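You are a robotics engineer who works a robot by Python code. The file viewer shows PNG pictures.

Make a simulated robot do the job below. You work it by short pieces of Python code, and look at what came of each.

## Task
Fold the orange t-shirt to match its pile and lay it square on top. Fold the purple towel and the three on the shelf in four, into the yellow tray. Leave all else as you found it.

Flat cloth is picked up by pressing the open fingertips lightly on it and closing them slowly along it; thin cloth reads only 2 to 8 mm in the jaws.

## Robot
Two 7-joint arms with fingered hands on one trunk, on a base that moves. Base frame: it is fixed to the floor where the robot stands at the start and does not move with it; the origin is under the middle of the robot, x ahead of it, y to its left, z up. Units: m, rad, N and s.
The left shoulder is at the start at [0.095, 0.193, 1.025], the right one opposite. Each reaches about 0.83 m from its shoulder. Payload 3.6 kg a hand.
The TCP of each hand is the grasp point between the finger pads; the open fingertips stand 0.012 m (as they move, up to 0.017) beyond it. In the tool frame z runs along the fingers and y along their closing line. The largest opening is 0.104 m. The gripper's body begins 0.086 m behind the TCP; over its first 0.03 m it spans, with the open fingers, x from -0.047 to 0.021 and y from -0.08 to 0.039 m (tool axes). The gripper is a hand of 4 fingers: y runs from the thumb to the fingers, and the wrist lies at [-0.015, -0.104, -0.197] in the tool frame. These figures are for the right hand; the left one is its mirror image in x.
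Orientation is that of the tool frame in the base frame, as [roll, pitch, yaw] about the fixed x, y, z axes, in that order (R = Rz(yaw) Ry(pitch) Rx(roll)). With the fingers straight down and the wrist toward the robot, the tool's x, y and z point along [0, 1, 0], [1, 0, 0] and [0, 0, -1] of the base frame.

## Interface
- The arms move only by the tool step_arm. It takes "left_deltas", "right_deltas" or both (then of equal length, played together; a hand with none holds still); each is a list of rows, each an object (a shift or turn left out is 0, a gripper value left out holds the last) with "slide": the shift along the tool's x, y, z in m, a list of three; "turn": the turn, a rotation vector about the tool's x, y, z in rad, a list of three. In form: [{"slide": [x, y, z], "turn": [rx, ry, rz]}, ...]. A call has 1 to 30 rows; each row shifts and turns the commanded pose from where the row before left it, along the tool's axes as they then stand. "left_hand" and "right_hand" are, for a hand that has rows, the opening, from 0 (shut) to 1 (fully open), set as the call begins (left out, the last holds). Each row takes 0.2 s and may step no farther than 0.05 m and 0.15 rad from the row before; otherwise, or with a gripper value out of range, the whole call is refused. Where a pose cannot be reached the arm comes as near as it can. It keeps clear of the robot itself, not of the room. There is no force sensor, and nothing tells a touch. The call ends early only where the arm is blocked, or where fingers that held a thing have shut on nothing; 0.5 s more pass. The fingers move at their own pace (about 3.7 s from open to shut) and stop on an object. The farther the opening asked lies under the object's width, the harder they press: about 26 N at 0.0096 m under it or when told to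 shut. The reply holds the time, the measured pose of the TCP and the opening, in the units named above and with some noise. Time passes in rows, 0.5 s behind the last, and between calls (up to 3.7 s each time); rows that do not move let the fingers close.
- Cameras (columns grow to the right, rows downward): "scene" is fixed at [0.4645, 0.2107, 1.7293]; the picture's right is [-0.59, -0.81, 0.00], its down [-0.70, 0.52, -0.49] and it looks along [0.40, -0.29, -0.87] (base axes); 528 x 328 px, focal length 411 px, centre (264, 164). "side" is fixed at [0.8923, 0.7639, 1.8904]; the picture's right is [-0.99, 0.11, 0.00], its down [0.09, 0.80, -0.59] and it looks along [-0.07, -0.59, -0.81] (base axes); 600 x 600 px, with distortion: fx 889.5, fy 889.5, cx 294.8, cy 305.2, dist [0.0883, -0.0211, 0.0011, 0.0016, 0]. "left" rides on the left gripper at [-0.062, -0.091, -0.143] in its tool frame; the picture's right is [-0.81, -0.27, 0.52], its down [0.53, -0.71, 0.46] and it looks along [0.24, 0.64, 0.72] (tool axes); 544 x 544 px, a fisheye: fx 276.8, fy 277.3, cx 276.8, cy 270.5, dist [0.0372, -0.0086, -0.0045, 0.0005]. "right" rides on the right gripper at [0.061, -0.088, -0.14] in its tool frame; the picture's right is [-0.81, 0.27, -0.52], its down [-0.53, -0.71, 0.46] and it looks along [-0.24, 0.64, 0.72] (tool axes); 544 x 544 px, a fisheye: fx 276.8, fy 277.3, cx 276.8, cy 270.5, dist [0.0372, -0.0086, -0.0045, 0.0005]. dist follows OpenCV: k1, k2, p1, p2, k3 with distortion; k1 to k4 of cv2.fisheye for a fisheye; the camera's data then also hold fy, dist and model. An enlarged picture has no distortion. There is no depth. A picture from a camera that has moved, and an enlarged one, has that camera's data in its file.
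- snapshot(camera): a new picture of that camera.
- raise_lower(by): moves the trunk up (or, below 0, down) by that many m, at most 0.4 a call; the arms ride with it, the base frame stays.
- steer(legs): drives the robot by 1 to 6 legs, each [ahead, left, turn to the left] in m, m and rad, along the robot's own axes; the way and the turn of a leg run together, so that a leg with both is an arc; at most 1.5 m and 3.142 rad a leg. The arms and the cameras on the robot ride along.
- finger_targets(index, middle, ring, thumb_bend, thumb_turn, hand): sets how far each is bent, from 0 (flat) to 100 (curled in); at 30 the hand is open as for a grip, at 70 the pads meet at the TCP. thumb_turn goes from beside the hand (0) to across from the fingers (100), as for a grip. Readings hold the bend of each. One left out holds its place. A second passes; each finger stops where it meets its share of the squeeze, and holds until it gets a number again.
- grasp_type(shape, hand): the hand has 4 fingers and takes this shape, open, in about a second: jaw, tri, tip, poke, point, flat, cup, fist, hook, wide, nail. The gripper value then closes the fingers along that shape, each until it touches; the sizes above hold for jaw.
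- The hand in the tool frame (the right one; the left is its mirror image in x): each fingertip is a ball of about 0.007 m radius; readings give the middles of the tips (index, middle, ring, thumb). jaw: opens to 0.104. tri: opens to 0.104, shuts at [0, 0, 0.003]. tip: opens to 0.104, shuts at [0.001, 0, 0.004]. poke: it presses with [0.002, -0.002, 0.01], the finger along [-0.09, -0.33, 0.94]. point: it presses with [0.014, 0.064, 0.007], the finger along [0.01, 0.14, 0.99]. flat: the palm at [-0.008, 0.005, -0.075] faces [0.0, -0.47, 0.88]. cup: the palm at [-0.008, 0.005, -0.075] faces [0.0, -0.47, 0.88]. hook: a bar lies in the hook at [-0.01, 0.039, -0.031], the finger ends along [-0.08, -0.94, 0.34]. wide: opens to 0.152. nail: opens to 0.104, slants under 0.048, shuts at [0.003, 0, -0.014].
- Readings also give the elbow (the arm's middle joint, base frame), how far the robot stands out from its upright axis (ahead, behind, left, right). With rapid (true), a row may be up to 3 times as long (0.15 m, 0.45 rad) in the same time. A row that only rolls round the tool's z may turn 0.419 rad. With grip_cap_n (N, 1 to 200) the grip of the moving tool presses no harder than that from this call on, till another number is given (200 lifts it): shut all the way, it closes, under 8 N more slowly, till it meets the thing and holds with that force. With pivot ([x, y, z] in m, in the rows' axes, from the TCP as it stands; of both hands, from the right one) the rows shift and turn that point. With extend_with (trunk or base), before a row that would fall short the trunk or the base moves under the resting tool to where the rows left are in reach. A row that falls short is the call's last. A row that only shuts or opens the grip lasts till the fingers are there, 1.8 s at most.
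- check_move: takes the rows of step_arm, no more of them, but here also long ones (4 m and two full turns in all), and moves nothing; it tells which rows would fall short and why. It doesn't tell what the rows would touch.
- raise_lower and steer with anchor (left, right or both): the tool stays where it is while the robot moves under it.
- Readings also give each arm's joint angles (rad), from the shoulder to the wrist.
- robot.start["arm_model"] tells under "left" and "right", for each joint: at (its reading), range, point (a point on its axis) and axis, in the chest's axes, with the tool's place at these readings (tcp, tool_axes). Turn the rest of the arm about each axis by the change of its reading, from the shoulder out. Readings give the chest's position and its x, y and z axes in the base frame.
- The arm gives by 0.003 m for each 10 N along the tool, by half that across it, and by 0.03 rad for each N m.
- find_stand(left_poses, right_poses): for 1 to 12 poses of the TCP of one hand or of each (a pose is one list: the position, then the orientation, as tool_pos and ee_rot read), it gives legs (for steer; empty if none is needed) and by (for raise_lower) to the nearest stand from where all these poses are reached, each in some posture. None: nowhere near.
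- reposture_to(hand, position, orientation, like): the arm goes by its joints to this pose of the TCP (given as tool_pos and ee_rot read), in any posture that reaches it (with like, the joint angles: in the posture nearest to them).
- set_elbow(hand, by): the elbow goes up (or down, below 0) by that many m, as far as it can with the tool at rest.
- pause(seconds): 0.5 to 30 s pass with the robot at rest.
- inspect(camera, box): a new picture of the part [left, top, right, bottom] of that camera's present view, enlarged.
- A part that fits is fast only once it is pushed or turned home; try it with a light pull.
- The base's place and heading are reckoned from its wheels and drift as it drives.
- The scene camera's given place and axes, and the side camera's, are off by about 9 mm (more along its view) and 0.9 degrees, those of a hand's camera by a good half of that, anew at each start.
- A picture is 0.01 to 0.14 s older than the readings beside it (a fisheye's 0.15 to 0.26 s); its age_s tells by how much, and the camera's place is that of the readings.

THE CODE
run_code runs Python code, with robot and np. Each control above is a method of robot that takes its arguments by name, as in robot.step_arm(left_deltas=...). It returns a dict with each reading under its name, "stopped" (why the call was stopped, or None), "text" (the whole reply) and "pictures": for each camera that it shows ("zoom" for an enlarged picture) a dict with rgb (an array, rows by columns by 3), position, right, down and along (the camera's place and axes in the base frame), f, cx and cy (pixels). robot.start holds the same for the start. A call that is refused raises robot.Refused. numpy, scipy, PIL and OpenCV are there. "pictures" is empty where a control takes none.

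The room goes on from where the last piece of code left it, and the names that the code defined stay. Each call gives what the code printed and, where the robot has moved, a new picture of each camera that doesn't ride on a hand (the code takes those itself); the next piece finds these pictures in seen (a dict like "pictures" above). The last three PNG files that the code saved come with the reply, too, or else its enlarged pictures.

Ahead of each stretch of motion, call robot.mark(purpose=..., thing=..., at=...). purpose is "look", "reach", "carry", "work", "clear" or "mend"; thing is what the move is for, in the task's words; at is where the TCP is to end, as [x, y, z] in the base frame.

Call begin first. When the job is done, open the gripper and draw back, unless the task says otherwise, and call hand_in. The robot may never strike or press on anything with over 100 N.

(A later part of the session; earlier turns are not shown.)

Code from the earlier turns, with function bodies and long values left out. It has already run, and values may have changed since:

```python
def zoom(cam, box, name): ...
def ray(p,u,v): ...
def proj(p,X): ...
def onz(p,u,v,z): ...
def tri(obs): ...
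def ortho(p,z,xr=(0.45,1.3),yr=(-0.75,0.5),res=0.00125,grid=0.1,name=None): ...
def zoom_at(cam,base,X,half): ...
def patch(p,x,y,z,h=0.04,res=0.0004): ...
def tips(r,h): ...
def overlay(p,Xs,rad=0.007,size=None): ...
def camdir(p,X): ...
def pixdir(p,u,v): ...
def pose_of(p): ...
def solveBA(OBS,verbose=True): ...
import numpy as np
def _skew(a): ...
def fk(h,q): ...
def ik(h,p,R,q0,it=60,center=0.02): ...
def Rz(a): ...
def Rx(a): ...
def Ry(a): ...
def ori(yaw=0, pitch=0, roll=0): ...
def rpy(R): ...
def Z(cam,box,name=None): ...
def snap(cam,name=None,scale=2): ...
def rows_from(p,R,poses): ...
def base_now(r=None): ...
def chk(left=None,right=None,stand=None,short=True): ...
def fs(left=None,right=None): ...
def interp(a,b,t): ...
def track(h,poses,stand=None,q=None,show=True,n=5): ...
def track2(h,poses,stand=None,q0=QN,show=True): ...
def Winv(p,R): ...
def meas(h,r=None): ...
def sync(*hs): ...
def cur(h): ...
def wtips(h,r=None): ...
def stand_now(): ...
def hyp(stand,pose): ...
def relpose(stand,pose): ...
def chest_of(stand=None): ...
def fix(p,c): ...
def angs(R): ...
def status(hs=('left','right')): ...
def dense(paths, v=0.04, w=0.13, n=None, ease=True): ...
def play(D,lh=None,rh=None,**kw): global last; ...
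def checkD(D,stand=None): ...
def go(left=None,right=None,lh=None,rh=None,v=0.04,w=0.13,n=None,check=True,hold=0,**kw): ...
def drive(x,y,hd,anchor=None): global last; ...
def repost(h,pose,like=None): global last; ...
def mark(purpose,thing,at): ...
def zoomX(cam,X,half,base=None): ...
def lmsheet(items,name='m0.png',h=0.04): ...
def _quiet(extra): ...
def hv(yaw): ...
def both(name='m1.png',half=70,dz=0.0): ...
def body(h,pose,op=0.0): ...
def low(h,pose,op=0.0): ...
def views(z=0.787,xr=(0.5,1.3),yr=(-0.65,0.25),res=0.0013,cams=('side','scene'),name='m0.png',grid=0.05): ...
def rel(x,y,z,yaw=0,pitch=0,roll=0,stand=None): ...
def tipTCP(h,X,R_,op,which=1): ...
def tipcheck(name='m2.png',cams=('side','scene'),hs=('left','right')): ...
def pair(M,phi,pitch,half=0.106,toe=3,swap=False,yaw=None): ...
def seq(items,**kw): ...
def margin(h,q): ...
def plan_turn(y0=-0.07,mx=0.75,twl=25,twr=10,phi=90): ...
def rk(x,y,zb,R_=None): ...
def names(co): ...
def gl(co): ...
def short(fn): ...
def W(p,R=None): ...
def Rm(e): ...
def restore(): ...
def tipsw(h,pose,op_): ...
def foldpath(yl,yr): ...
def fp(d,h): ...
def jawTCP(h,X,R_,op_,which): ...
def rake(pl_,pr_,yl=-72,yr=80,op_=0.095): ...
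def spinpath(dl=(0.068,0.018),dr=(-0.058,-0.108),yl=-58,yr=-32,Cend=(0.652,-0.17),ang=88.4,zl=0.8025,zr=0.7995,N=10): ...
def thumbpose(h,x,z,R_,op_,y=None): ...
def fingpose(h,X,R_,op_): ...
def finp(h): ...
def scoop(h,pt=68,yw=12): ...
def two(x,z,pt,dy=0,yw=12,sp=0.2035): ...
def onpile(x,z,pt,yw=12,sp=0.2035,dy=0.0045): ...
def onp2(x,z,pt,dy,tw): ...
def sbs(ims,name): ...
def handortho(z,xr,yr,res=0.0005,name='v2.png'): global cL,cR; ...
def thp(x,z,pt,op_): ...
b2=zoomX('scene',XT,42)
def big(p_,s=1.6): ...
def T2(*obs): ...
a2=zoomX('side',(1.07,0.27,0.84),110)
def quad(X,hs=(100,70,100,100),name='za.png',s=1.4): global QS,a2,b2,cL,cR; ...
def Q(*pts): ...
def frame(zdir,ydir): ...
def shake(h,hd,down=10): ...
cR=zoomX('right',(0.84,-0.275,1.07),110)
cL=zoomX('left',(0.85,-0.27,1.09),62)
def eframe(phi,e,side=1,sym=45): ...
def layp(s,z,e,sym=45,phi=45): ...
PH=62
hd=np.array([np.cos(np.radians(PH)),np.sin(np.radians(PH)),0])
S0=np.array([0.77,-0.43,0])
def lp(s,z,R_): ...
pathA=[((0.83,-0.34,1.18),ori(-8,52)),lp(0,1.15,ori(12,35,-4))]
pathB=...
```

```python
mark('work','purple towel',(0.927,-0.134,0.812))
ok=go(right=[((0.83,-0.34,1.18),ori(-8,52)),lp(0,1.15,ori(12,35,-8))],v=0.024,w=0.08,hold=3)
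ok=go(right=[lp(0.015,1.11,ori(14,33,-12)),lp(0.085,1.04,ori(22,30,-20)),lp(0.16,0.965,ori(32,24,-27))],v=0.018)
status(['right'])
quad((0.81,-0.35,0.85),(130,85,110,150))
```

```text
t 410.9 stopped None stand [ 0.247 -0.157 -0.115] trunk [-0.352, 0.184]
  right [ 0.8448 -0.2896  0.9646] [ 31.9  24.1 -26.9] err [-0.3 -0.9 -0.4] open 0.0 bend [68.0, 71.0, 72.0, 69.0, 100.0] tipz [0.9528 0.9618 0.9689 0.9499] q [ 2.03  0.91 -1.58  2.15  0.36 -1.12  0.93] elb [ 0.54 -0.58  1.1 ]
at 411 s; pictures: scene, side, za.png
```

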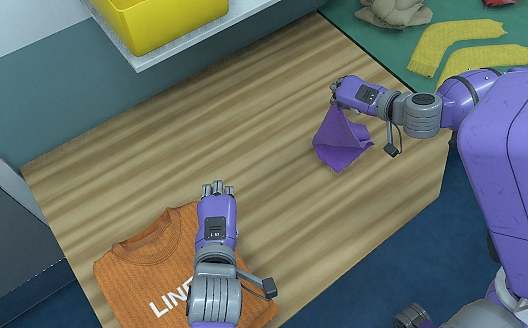

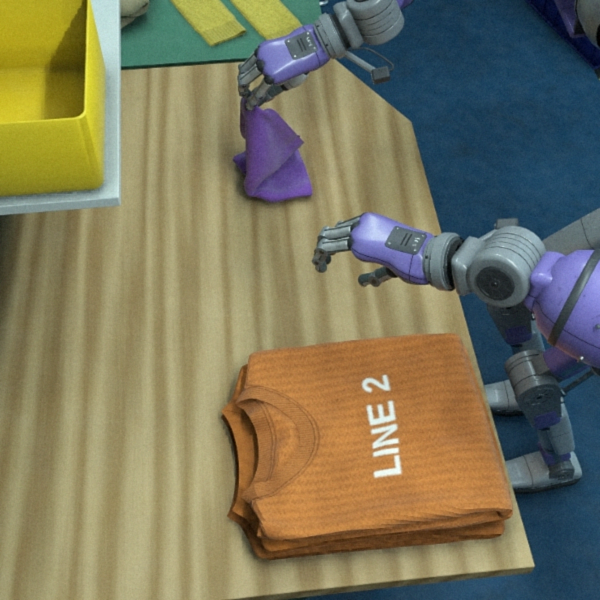

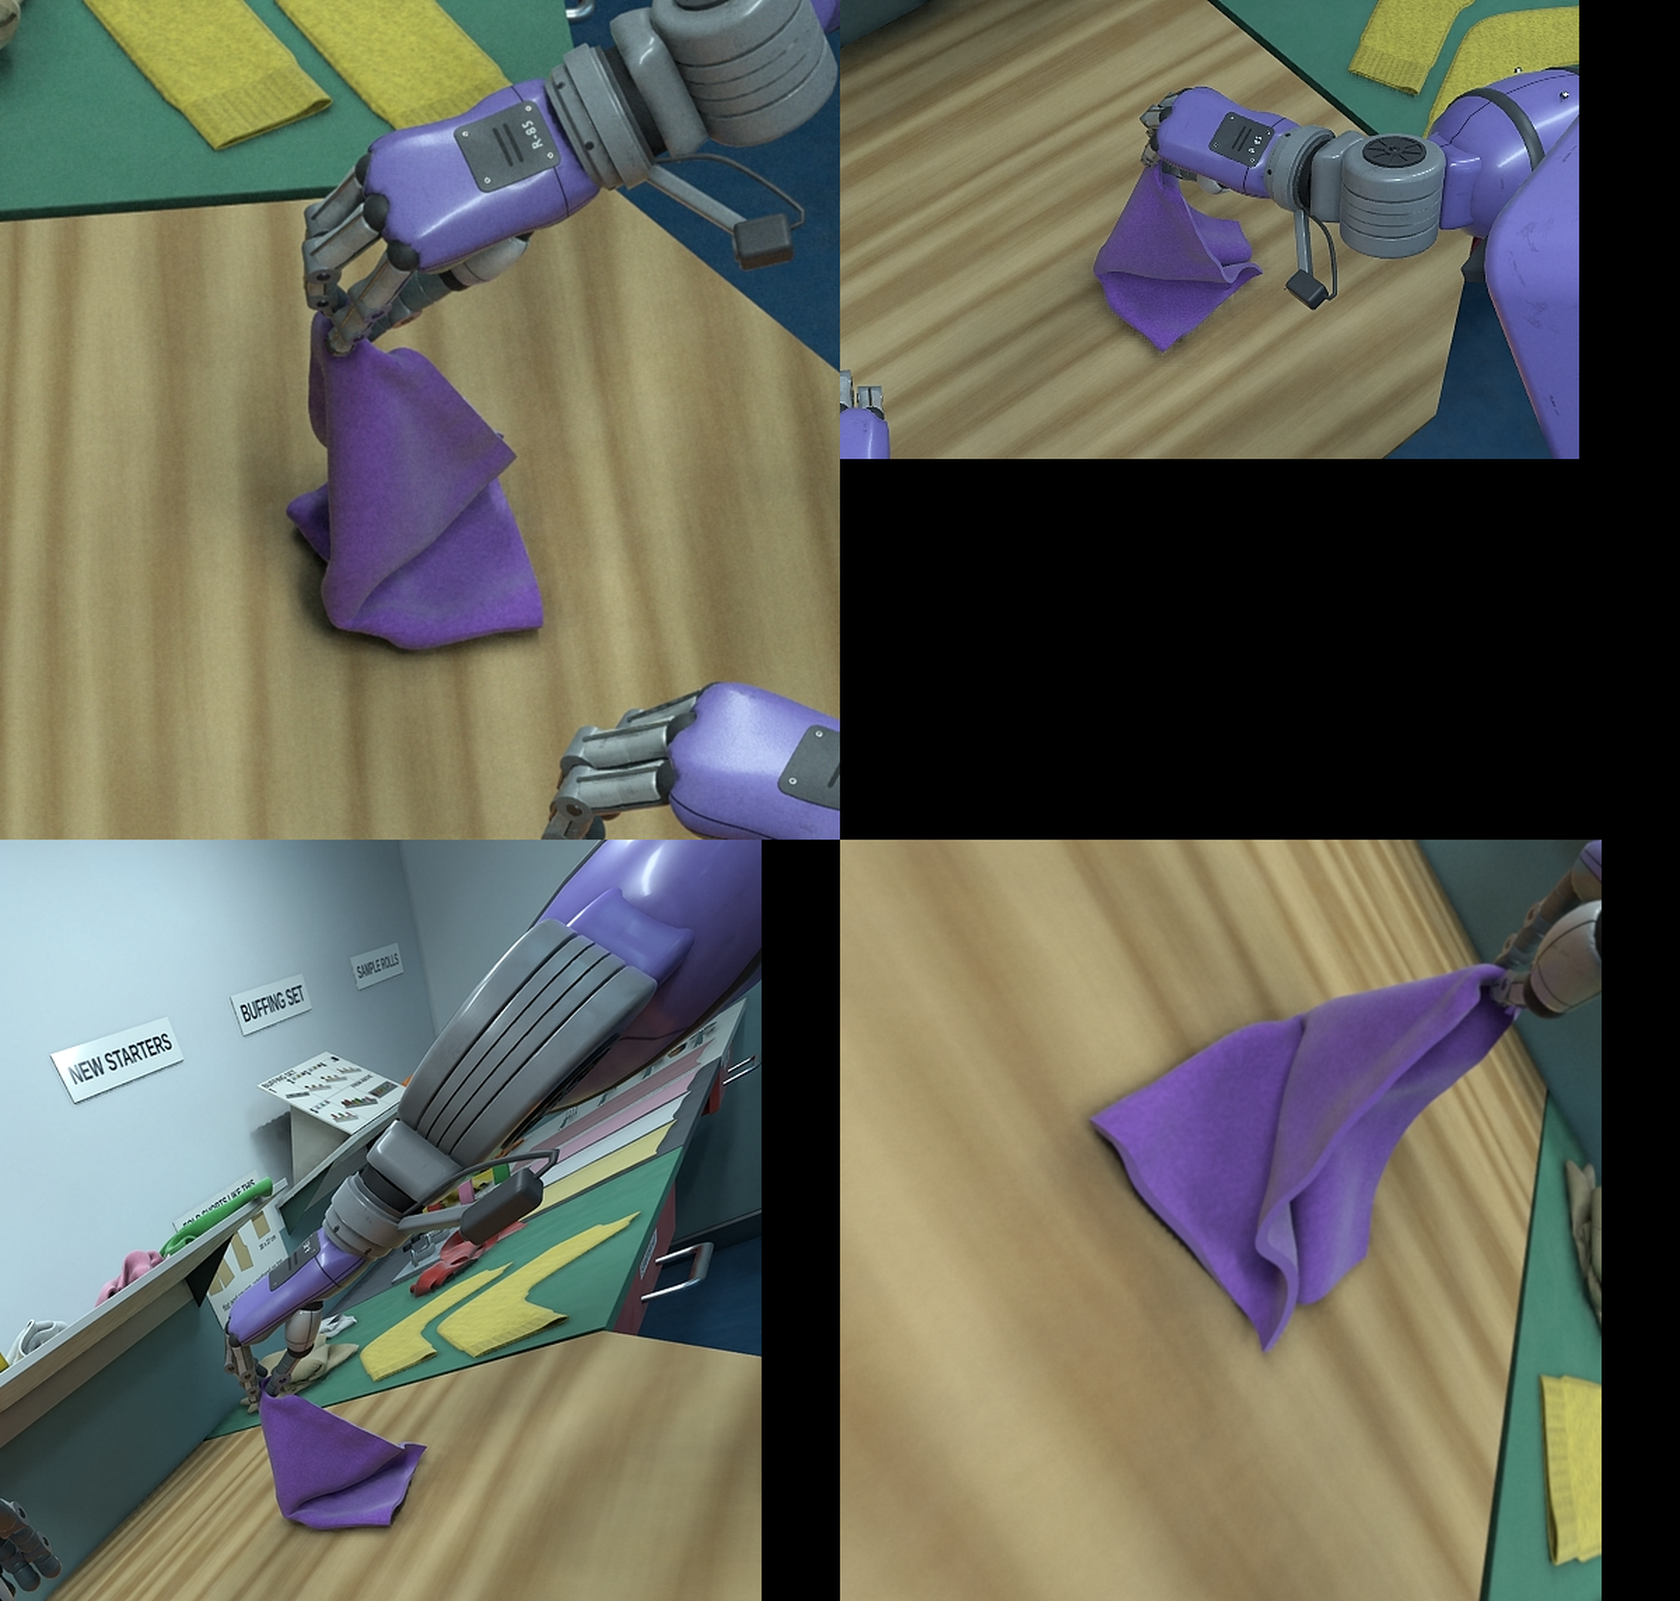

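```python
print('B',Q((516,456),(1263,272),(426,1447),(1267,1352)))
print('flat corner',Q((543,627),(1163,350),(390,1524),(1091,1118)))
XB=Q((516,456),(1263,272),(426,1447),(1267,1352))[0]
quad(XB+[0.01,0.03,0],(50,30,36,70))
```

```text
B (array([ 0.7607, -0.3849,  0.7944]), np.float64(0.0089))
flat corner (array([ 0.7561, -0.251 ,  0.7905]), np.float64(0.004))
at 411 s; pictures: za.png
```

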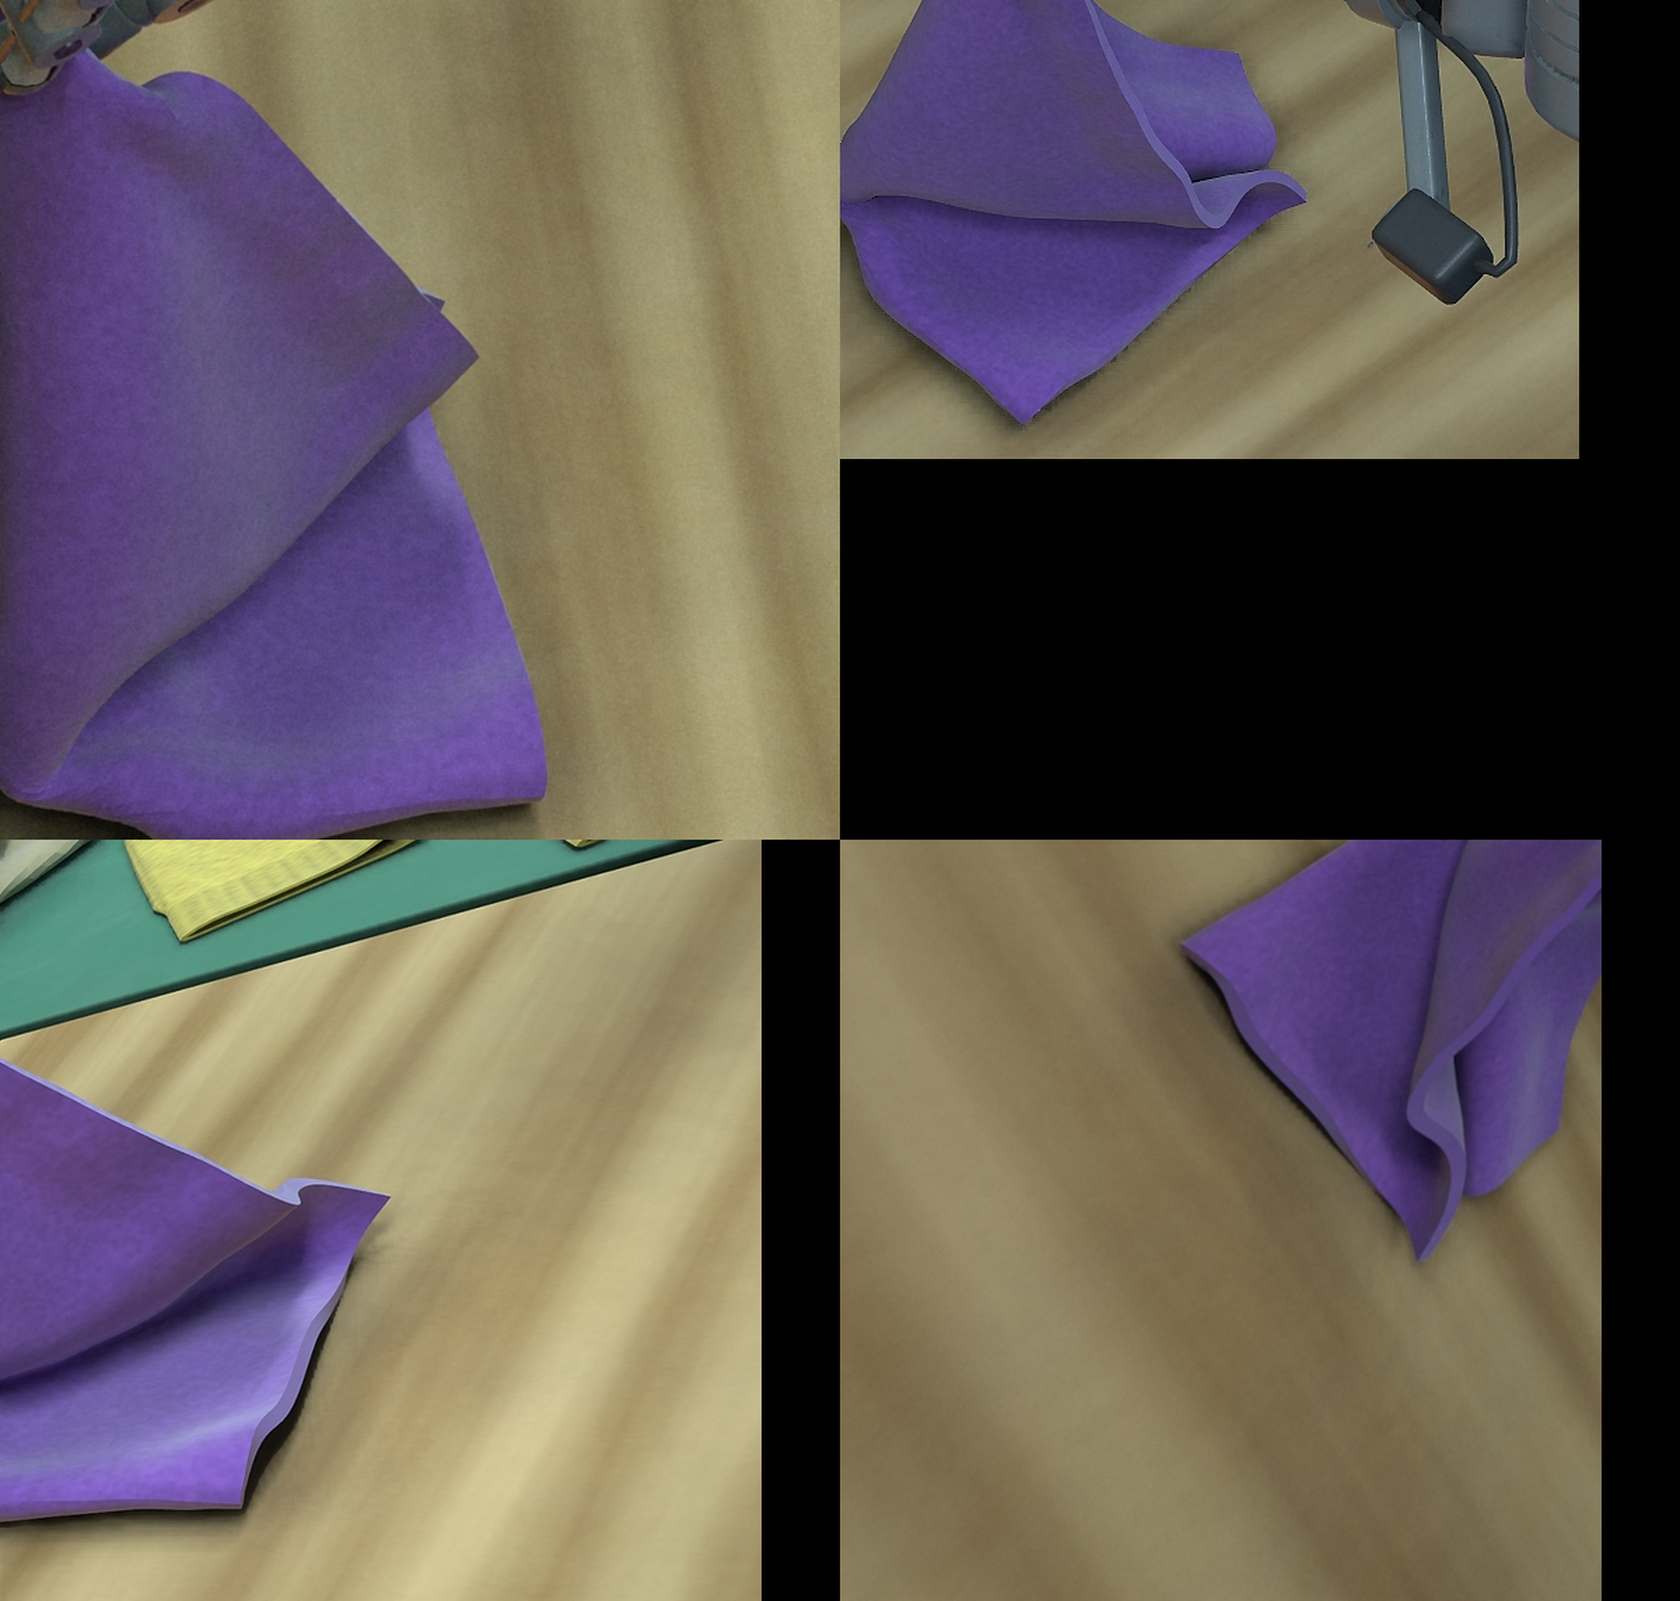

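```python
ok=go(right=[((0.90,-0.25,0.92),ori(40,18,-24)),((0.96,-0.22,0.87),ori(50,10,-20))],v=0.016)
status(['right'])
quad((0.85,-0.29,0.82),(120,75,90,170))
```

```text
t 414.0 stopped None stand [ 0.247 -0.157 -0.115] trunk [-0.352, 0.184]
  right [ 0.9601 -0.2212  0.8699] [ 49.9   9.8 -20.1] err [ 0.1 -1.2 -0.1] open 0.0 bend [68.0, 72.0, 72.0, 69.0, 100.0] tipz [0.8567 0.8642 0.8721 0.8575] q [ 2.1   0.48 -1.81  1.28  1.16 -0.52  0.14] elb [ 0.62 -0.47  1.11]
at 415 s; pictures: scene, side, za.png
```

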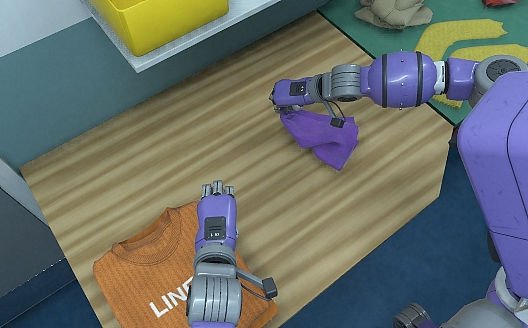

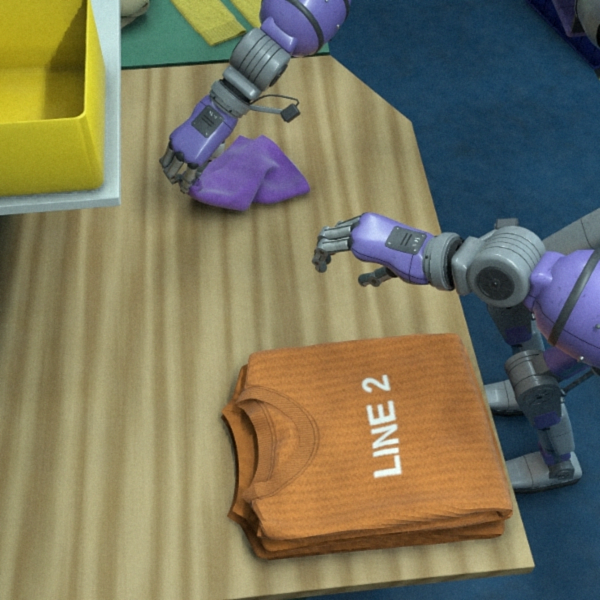

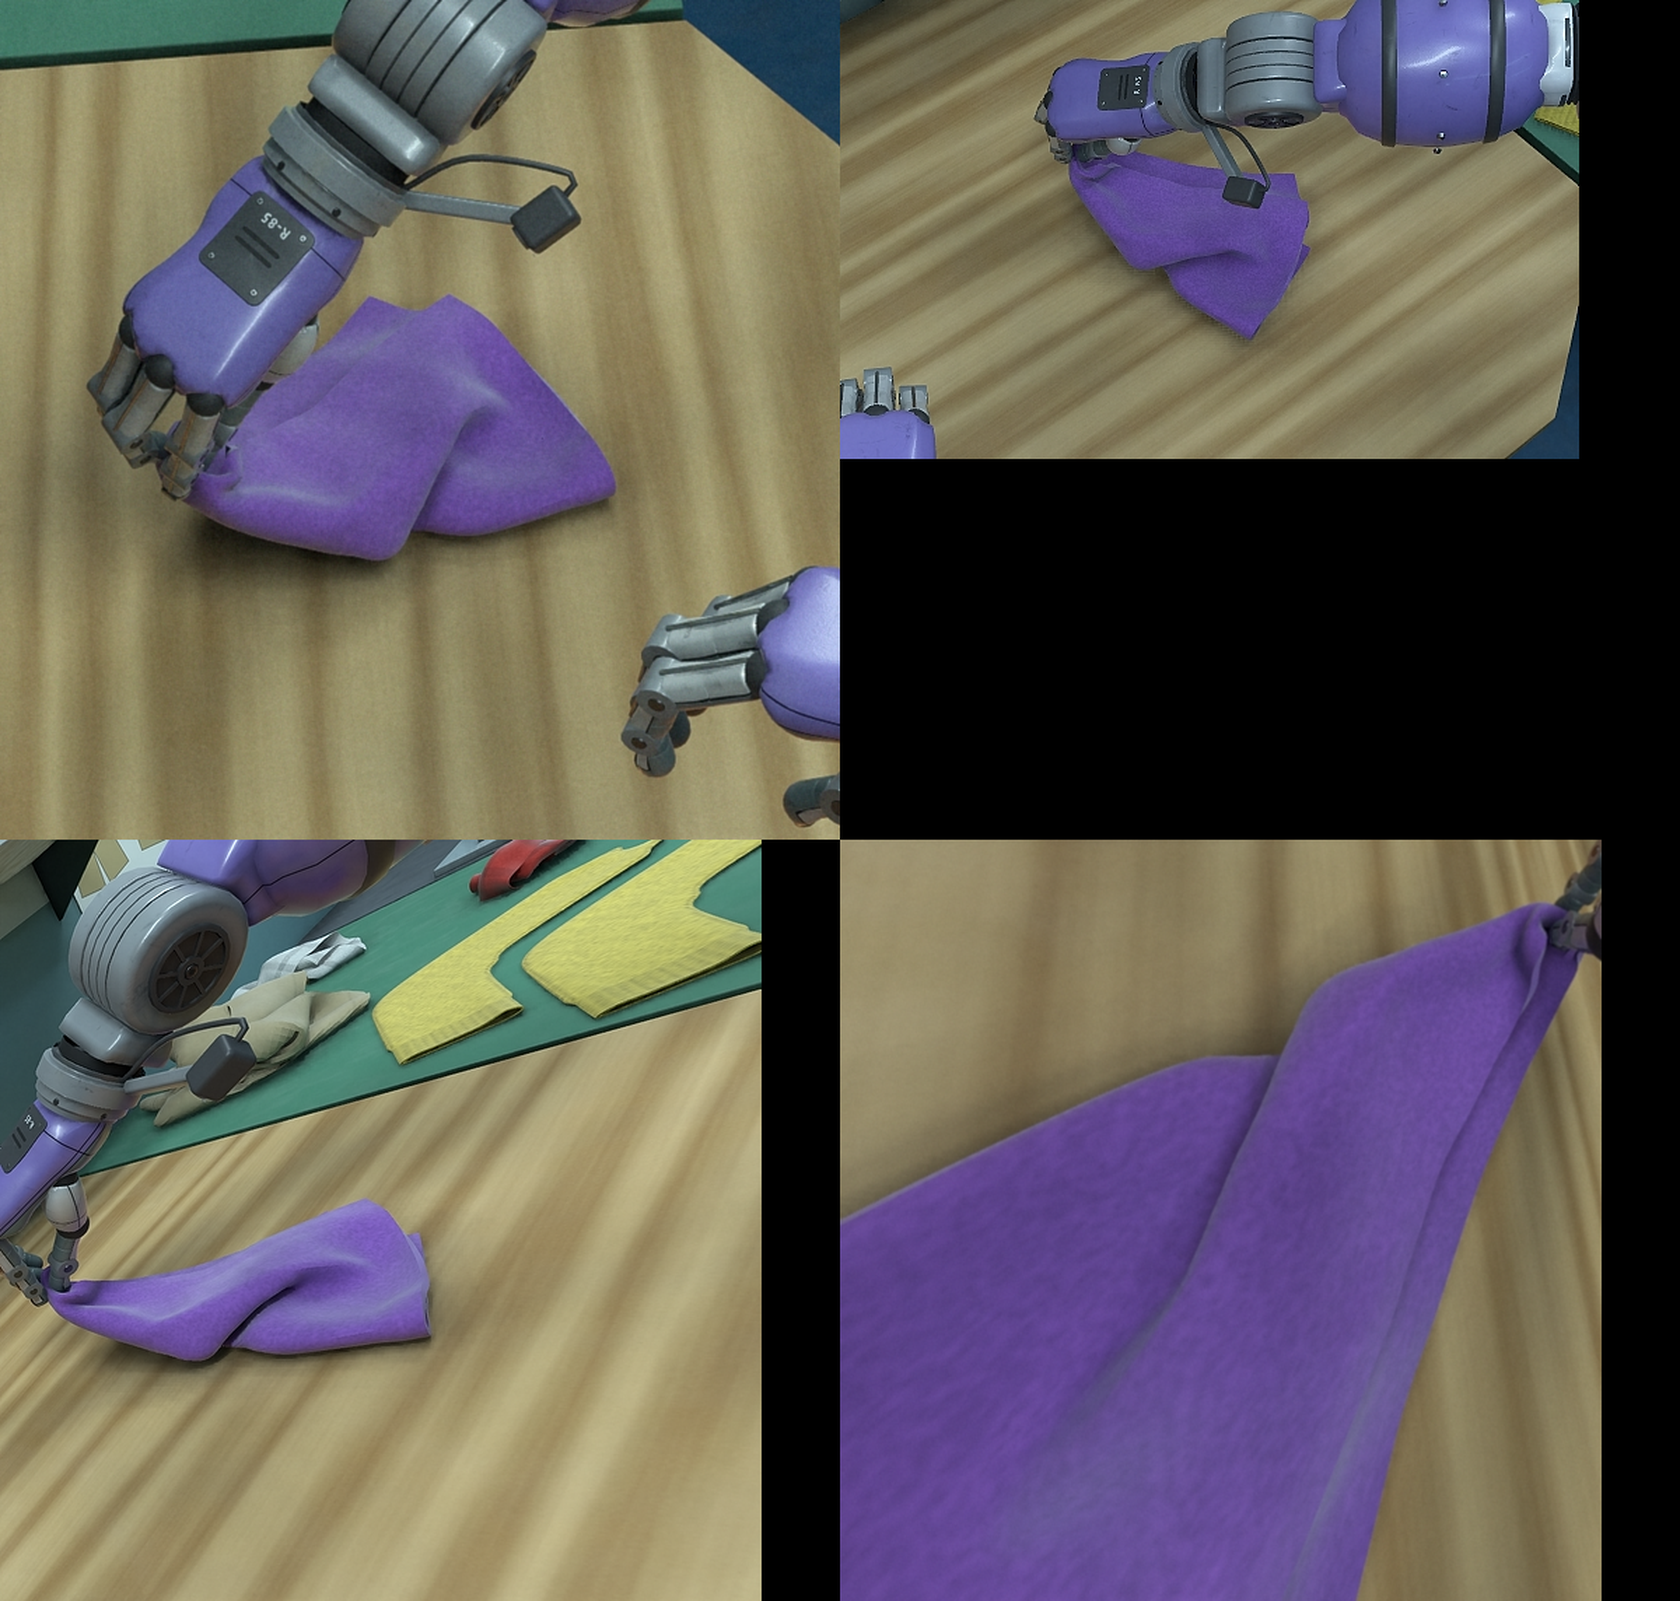

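```python
XB,e=Q((447,296),(1308,203),(366,1200)); print(XB,e)
print('D',Q((370,296),(1294,175)),'C',Q((1308,249),(421,1236)))
quad(XB+[-0.015,0.02,0],(50,28,30,90))
```

```text
[ 0.8294 -0.3902  0.8019] 0.0013
D (array([ 0.8666, -0.4131,  0.7846]), np.float64(0.0005)) C (array([ 0.801 , -0.372 ,  0.7771]), np.float64(0.0007))
Traceback (most recent call last):
  File "code173", line 3, in <module>
    quad(XB+[-0.015,0.02,0],(50,28,30,90))
    ~~~~^^^^^^^^^^^^^^^^^^^^^^^^^^^^^^^^^^
  File "code164", line 4, in quad
    im=Image.new('RGB',(1200,1144)); im.paste(Image.fromarray(a2['rgb']),(0,0)); im.paste(Image.fromarray(b2['rgb']),(600,0)); im.paste(Image.fromarray(cL['rgb']),(0,600)); im.paste(Image.fromarray(cR['rgb']),(600,600))
                                                                                                                                                                                                      ~~^^^^^^^
TypeError: 'NoneType' object is not subscriptable
at 415 s; pictures: 1341_zoom.png, 1343_zoom.png, 1345_zoom.png
```

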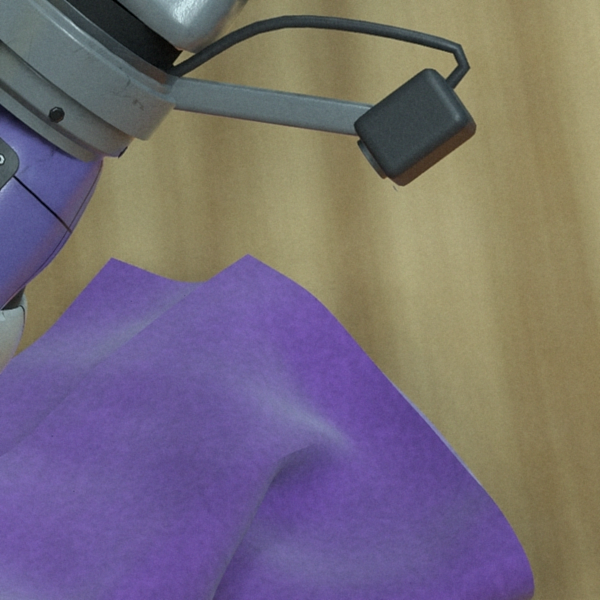

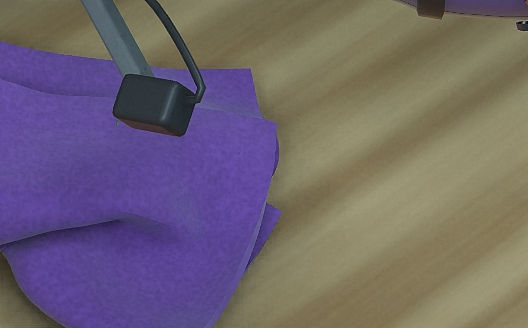

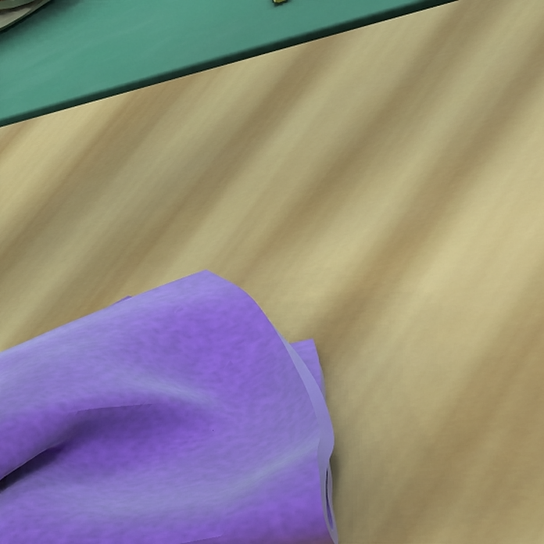

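```python
def curve3(pa,ptsA,pb,polyB,zr=(0.78,0.9)):
    polyB=np.array(polyB,float); out=[]
    for u,v in ptsA:
        o_,d_=ray(pa,u,v); best=(1e9,None)
        for z in np.arange(zr[0],zr[1],0.0005):
            X=o_+d_*(z-o_[2])/d_[2]; q=proj(pb,X).ravel()
            for i in range(len(polyB)-1):
                s=polyB[i+1]-polyB[i]; t=np.clip((q-polyB[i])@s/(s@s),0,1); dd=np.linalg.norm(q-polyB[i]-t*s)
                if dd<best[0]: best=(dd,X)
        out.append(best[1]); print((u,v),np.round(best[1],4),round(best[0],1))
    return out
curve3(a2,[(248,255),(280,272),(315,295),(360,345),(410,402),(470,475)],b2,[(277,122),(276,145),(270,175),(256,225),(240,268),(212,328)])
curve3(a2,[(280,272),(315,295),(360,345),(410,402),(470,475)],cL,[(207,270),(240,288),(258,305),(288,343),(312,385),(330,430)])
for yw,pt in [(10,55),(20,50),(0,55),(25,45)]:
    R1=ori(yw,pt)
    Pq=[((0.74,-0.10,0.93),ori(-20,42)),(jawTCP('left',(0.745,-0.33,0.83),R1,0.045,'thumb'),ori(yw-8,pt)),(jawTCP('left',(0.785,-0.375,0.80),R1,0.045,'thumb'),R1),(jawTCP('left',(0.825,-0.365,0.798),R1,0.045,'thumb'),R1)]
    print(yw,pt,chk(left=Pq)[:250],low('left',Pq[-1],0.045))
```

```text
(248, 255) [ 0.8282 -0.389   0.805 ] 0.2
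(280, 272) [ 0.8196 -0.3805  0.8055] 0.2
(315, 295) [ 0.8104 -0.3684  0.807 ] 0.1
(360, 345) [ 0.799  -0.3524  0.8015] 0.2
(410, 402) [ 0.7866 -0.3326  0.797 ] 0.0
(470, 475) [ 0.7722 -0.305   0.794 ] 0.1
(280, 272) [ 0.8202 -0.3704  0.815 ] 3.9
(315, 295) [ 0.8113 -0.3569  0.818 ] 0.2
(360, 345) [ 0.7993 -0.3488  0.805 ] 0.0
(410, 402) [ 0.7869 -0.3296  0.8   ] 0.2
(470, 475) [ 0.7726 -0.3021  0.797 ] 0.2
10 55 left hand would fall short: row 3, 4 (row 3: joint 2 at its end (1 is at the shoulder); short by 0.005 m and 0.017 rad; the last pose is in reach with the trunk moved by -0.05 m) {'cam': 0.81, 'wrist': 0.803, 'thumbbase': 0.811, 'thumb': 0.792, 'index': 0.84, 'ring': 0.842, 'knuckle': 0.877, 'knuckle2': 0.877}
20 50 left hand would fall short: row 3, 4 (row 3: joint 2 at its end (1 is at the shoulder); short by 0.03 m and 0.07 rad; no clear posture reaches the last pose from here; it does with the base 0.0 m ahead and -0.1 to the left; it does with the tool turn {'cam': 0.824, 'wrist': 0.82, 'thumbbase': 0.817, 'thumb': 0.792, 'index': 0.836, 'ring': 0.839, 'knuckle': 0.879, 'knuckle2': 0.879}
0 55 every row is in reach {'cam': 0.81, 'wrist': 0.803, 'thumbbase': 0.811, 'thumb': 0.792, 'index': 0.84, 'ring': 0.842, 'knuckle': 0.877, 'knuckle2': 0.877}
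25 45 left hand would fall short: row 3, 4 (row 3: joint 2 at its end (1 is at the shoulder); short by 0.04 m and 0.087 rad; no clear posture reaches the last pose from here; it does with the base 0.0 m ahead and -0.1 to the left; it does with the tool tur {'cam': 0.836, 'wrist': 0.837, 'thumbbase': 0.823, 'thumb': 0.792, 'index': 0.833, 'ring': 0.836, 'knuckle': 0.88, 'knuckle2': 0.88}
at 415 s; pictures: scene, side
```

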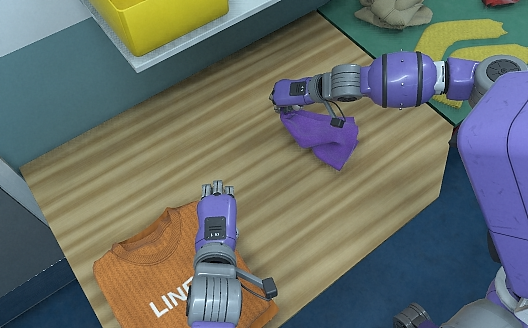

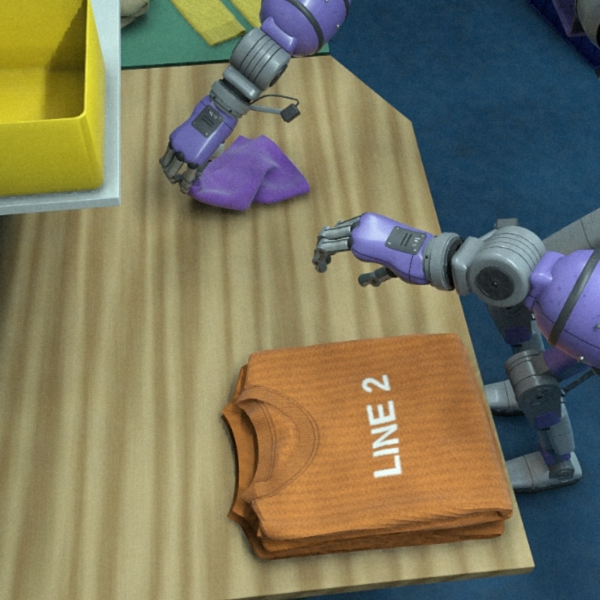

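```python
hang=[((0.91,-0.235,0.97),ori(30,22,-15)),((0.87,-0.22,1.08),ori(0,42,-6)),((0.86,-0.17,1.16),ori(-36,64))]
layR=[((0.86,-0.20,1.125),ori(-35,60)),((0.86,-0.29,1.055),ori(-30,48)),((0.86,-0.40,0.975),ori(-20,32)),((0.86,-0.48,0.90),ori(-10,18))]
print(chk(right=hang+layR)[:400])
track2('right',hang+layR,q0=np.array([2.1,0.48,-1.81,1.28,1.16,-0.52,0.14]))
```

```text
every row is in reach
right [ 0.91 -0.24  0.97] err 0.000 [ 1.83  0.66 -1.21  1.78  0.6  -1.04  0.63] elbow [ 0.58 -0.52  1.06] wrist [ 0.74 -0.29  1.11]
right [ 0.87 -0.22  1.08] err 0.000 [ 1.76  0.47 -1.04  2.05  0.04 -1.63  1.03] elbow [ 0.6  -0.47  1.03] wrist [ 0.66 -0.21  1.16]
right [ 0.86 -0.17  1.16] err 0.000 [ 1.66 -0.12 -0.96  1.62 -0.97 -1.83  0.85] elbow [ 0.61 -0.29  1.  ] wrist [ 0.67 -0.05  1.15]
right [ 0.86 -0.2   1.12] err 0.000 [ 1.42 -0.17 -0.77  1.73 -1.12 -1.65  0.74] elbow [ 0.57 -0.28  0.94] wrist [ 0.67 -0.08  1.13]
right [ 0.86 -0.29  1.06] err 0.000 [ 1.2  -0.01 -0.53  2.01 -0.85 -1.55  0.61] elbow [ 0.54 -0.33  0.89] wrist [ 0.67 -0.19  1.11]
right [ 0.86 -0.4   0.98] err 0.000 [ 1.05  0.25 -0.18  2.1  -0.23 -1.49  0.45] elbow [ 0.5  -0.42  0.87] wrist [ 0.67 -0.35  1.09]
right [ 0.86 -0.48  0.9 ] err 0.000 [ 0.99  0.57 -0.07  1.9   0.33 -1.35  0.37] elbow [ 0.46 -0.52  0.89] wrist [ 0.7  -0.47  1.06]
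at 415 s; pictures: scene, side
```

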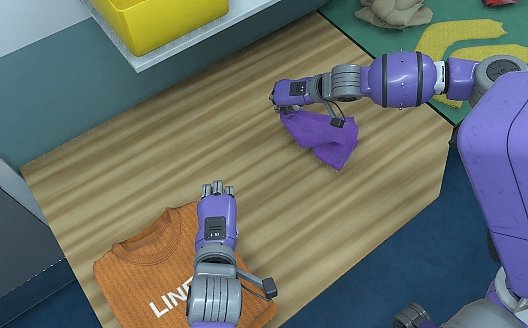

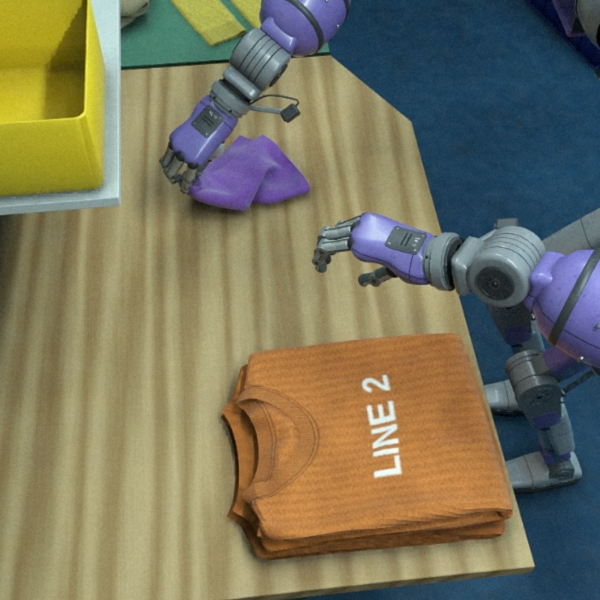

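```python
mark('mend','purple towel',(0.86,-0.17,1.16))
ok=go(right=hang,left=[((0.745,0.09,1.0),ori(-33,29)),((0.74,0.11,0.98),ori(-36,24)),((0.73,0.12,0.96),ori(-40,20))],v=0.024,w=0.09,hold=3)
status()
quad((0.85,-0.17,0.97),(115,85,130,120))
```

```text
t 419.4 stopped None stand [ 0.247 -0.157 -0.115] trunk [-0.352, 0.184]
  left [0.7296 0.1197 0.96  ] [-39.9  20.2  -0.1] err [-0.4 -0.3  0. ] open 0.0394 bend [54.0, 54.0, 55.0, 56.0, 100.0] tipz [0.9584 0.9595 0.9629 0.9404] q [ 2.17  1.61 -1.65  2.1   1.87 -0.58 -0.38] elb [0.34 0.35 1.12]
  right [ 0.8598 -0.1703  1.1595] [-36.  64.  -0.] err [-0.2 -0.3 -0.5] open 0.0 bend [68.0, 71.0, 72.0, 69.0, 100.0] tipz [1.1551 1.1529 1.1522 1.1432] q [ 2.73 -0.09 -2.13  1.62  0.71 -2.    2.07] elb [ 0.59 -0.3   1.28]
at 420 s; pictures: scene, side, za.png
```

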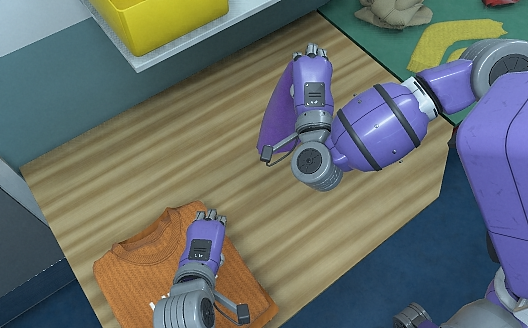

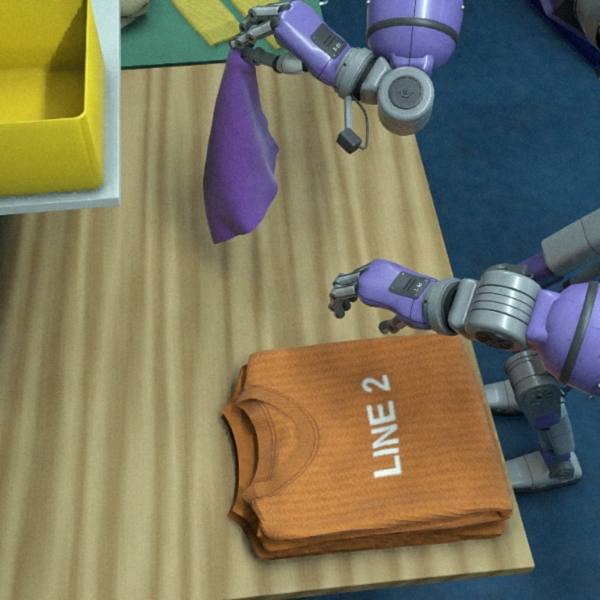

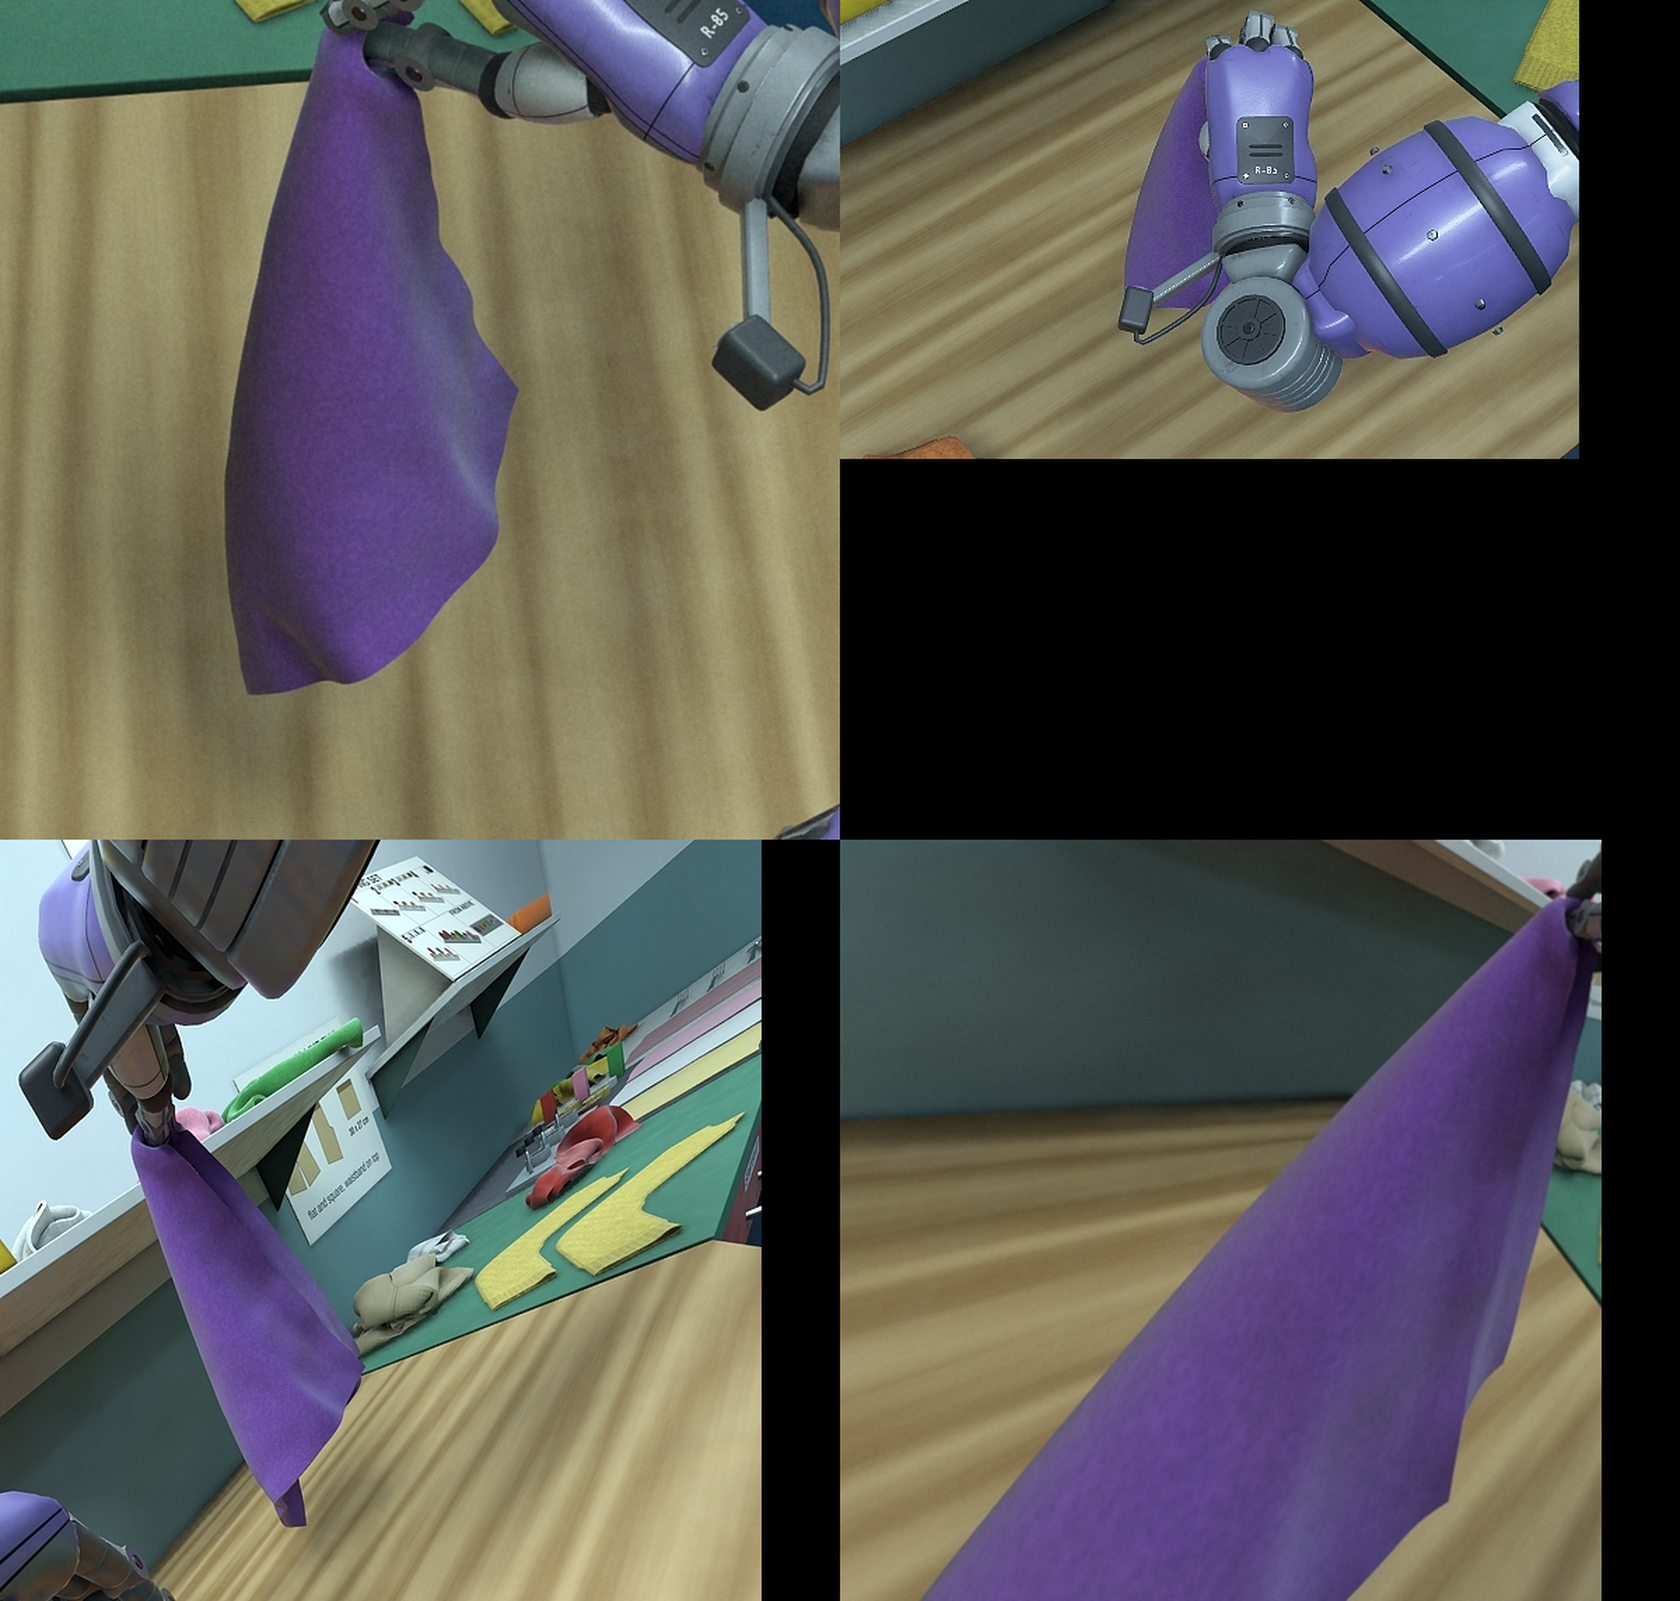

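```python
mark('work','purple towel',(0.93,-0.44,0.93))
layR=[((0.845,-0.165,1.135),ori(-35,62)),((0.865,-0.225,1.095),ori(-33,56)),((0.895,-0.32,1.03),ori(-24,42)),((0.92,-0.40,0.965),ori(-8,26))]
ok=go(right=layR,v=0.022,w=0.09)
status(['right'])
quad((0.85,-0.28,0.84),(125,80,95,170))
```

```text
t 424.5 stopped None stand [ 0.247 -0.157 -0.115] trunk [-0.352, 0.184]
  right [ 0.9202 -0.3994  0.9648] [-8.1 26.3 -0.1] err [ 0.2  0.6 -0.2] open 0.0 bend [68.0, 71.0, 72.0, 69.0, 100.0] tipz [0.9544 0.9562 0.9574 0.9506] q [ 2.46  0.88 -2.12  1.82  0.5  -0.92  1.63] elb [ 0.54 -0.57  1.18]
at 425 s; pictures: scene, side, za.png
```

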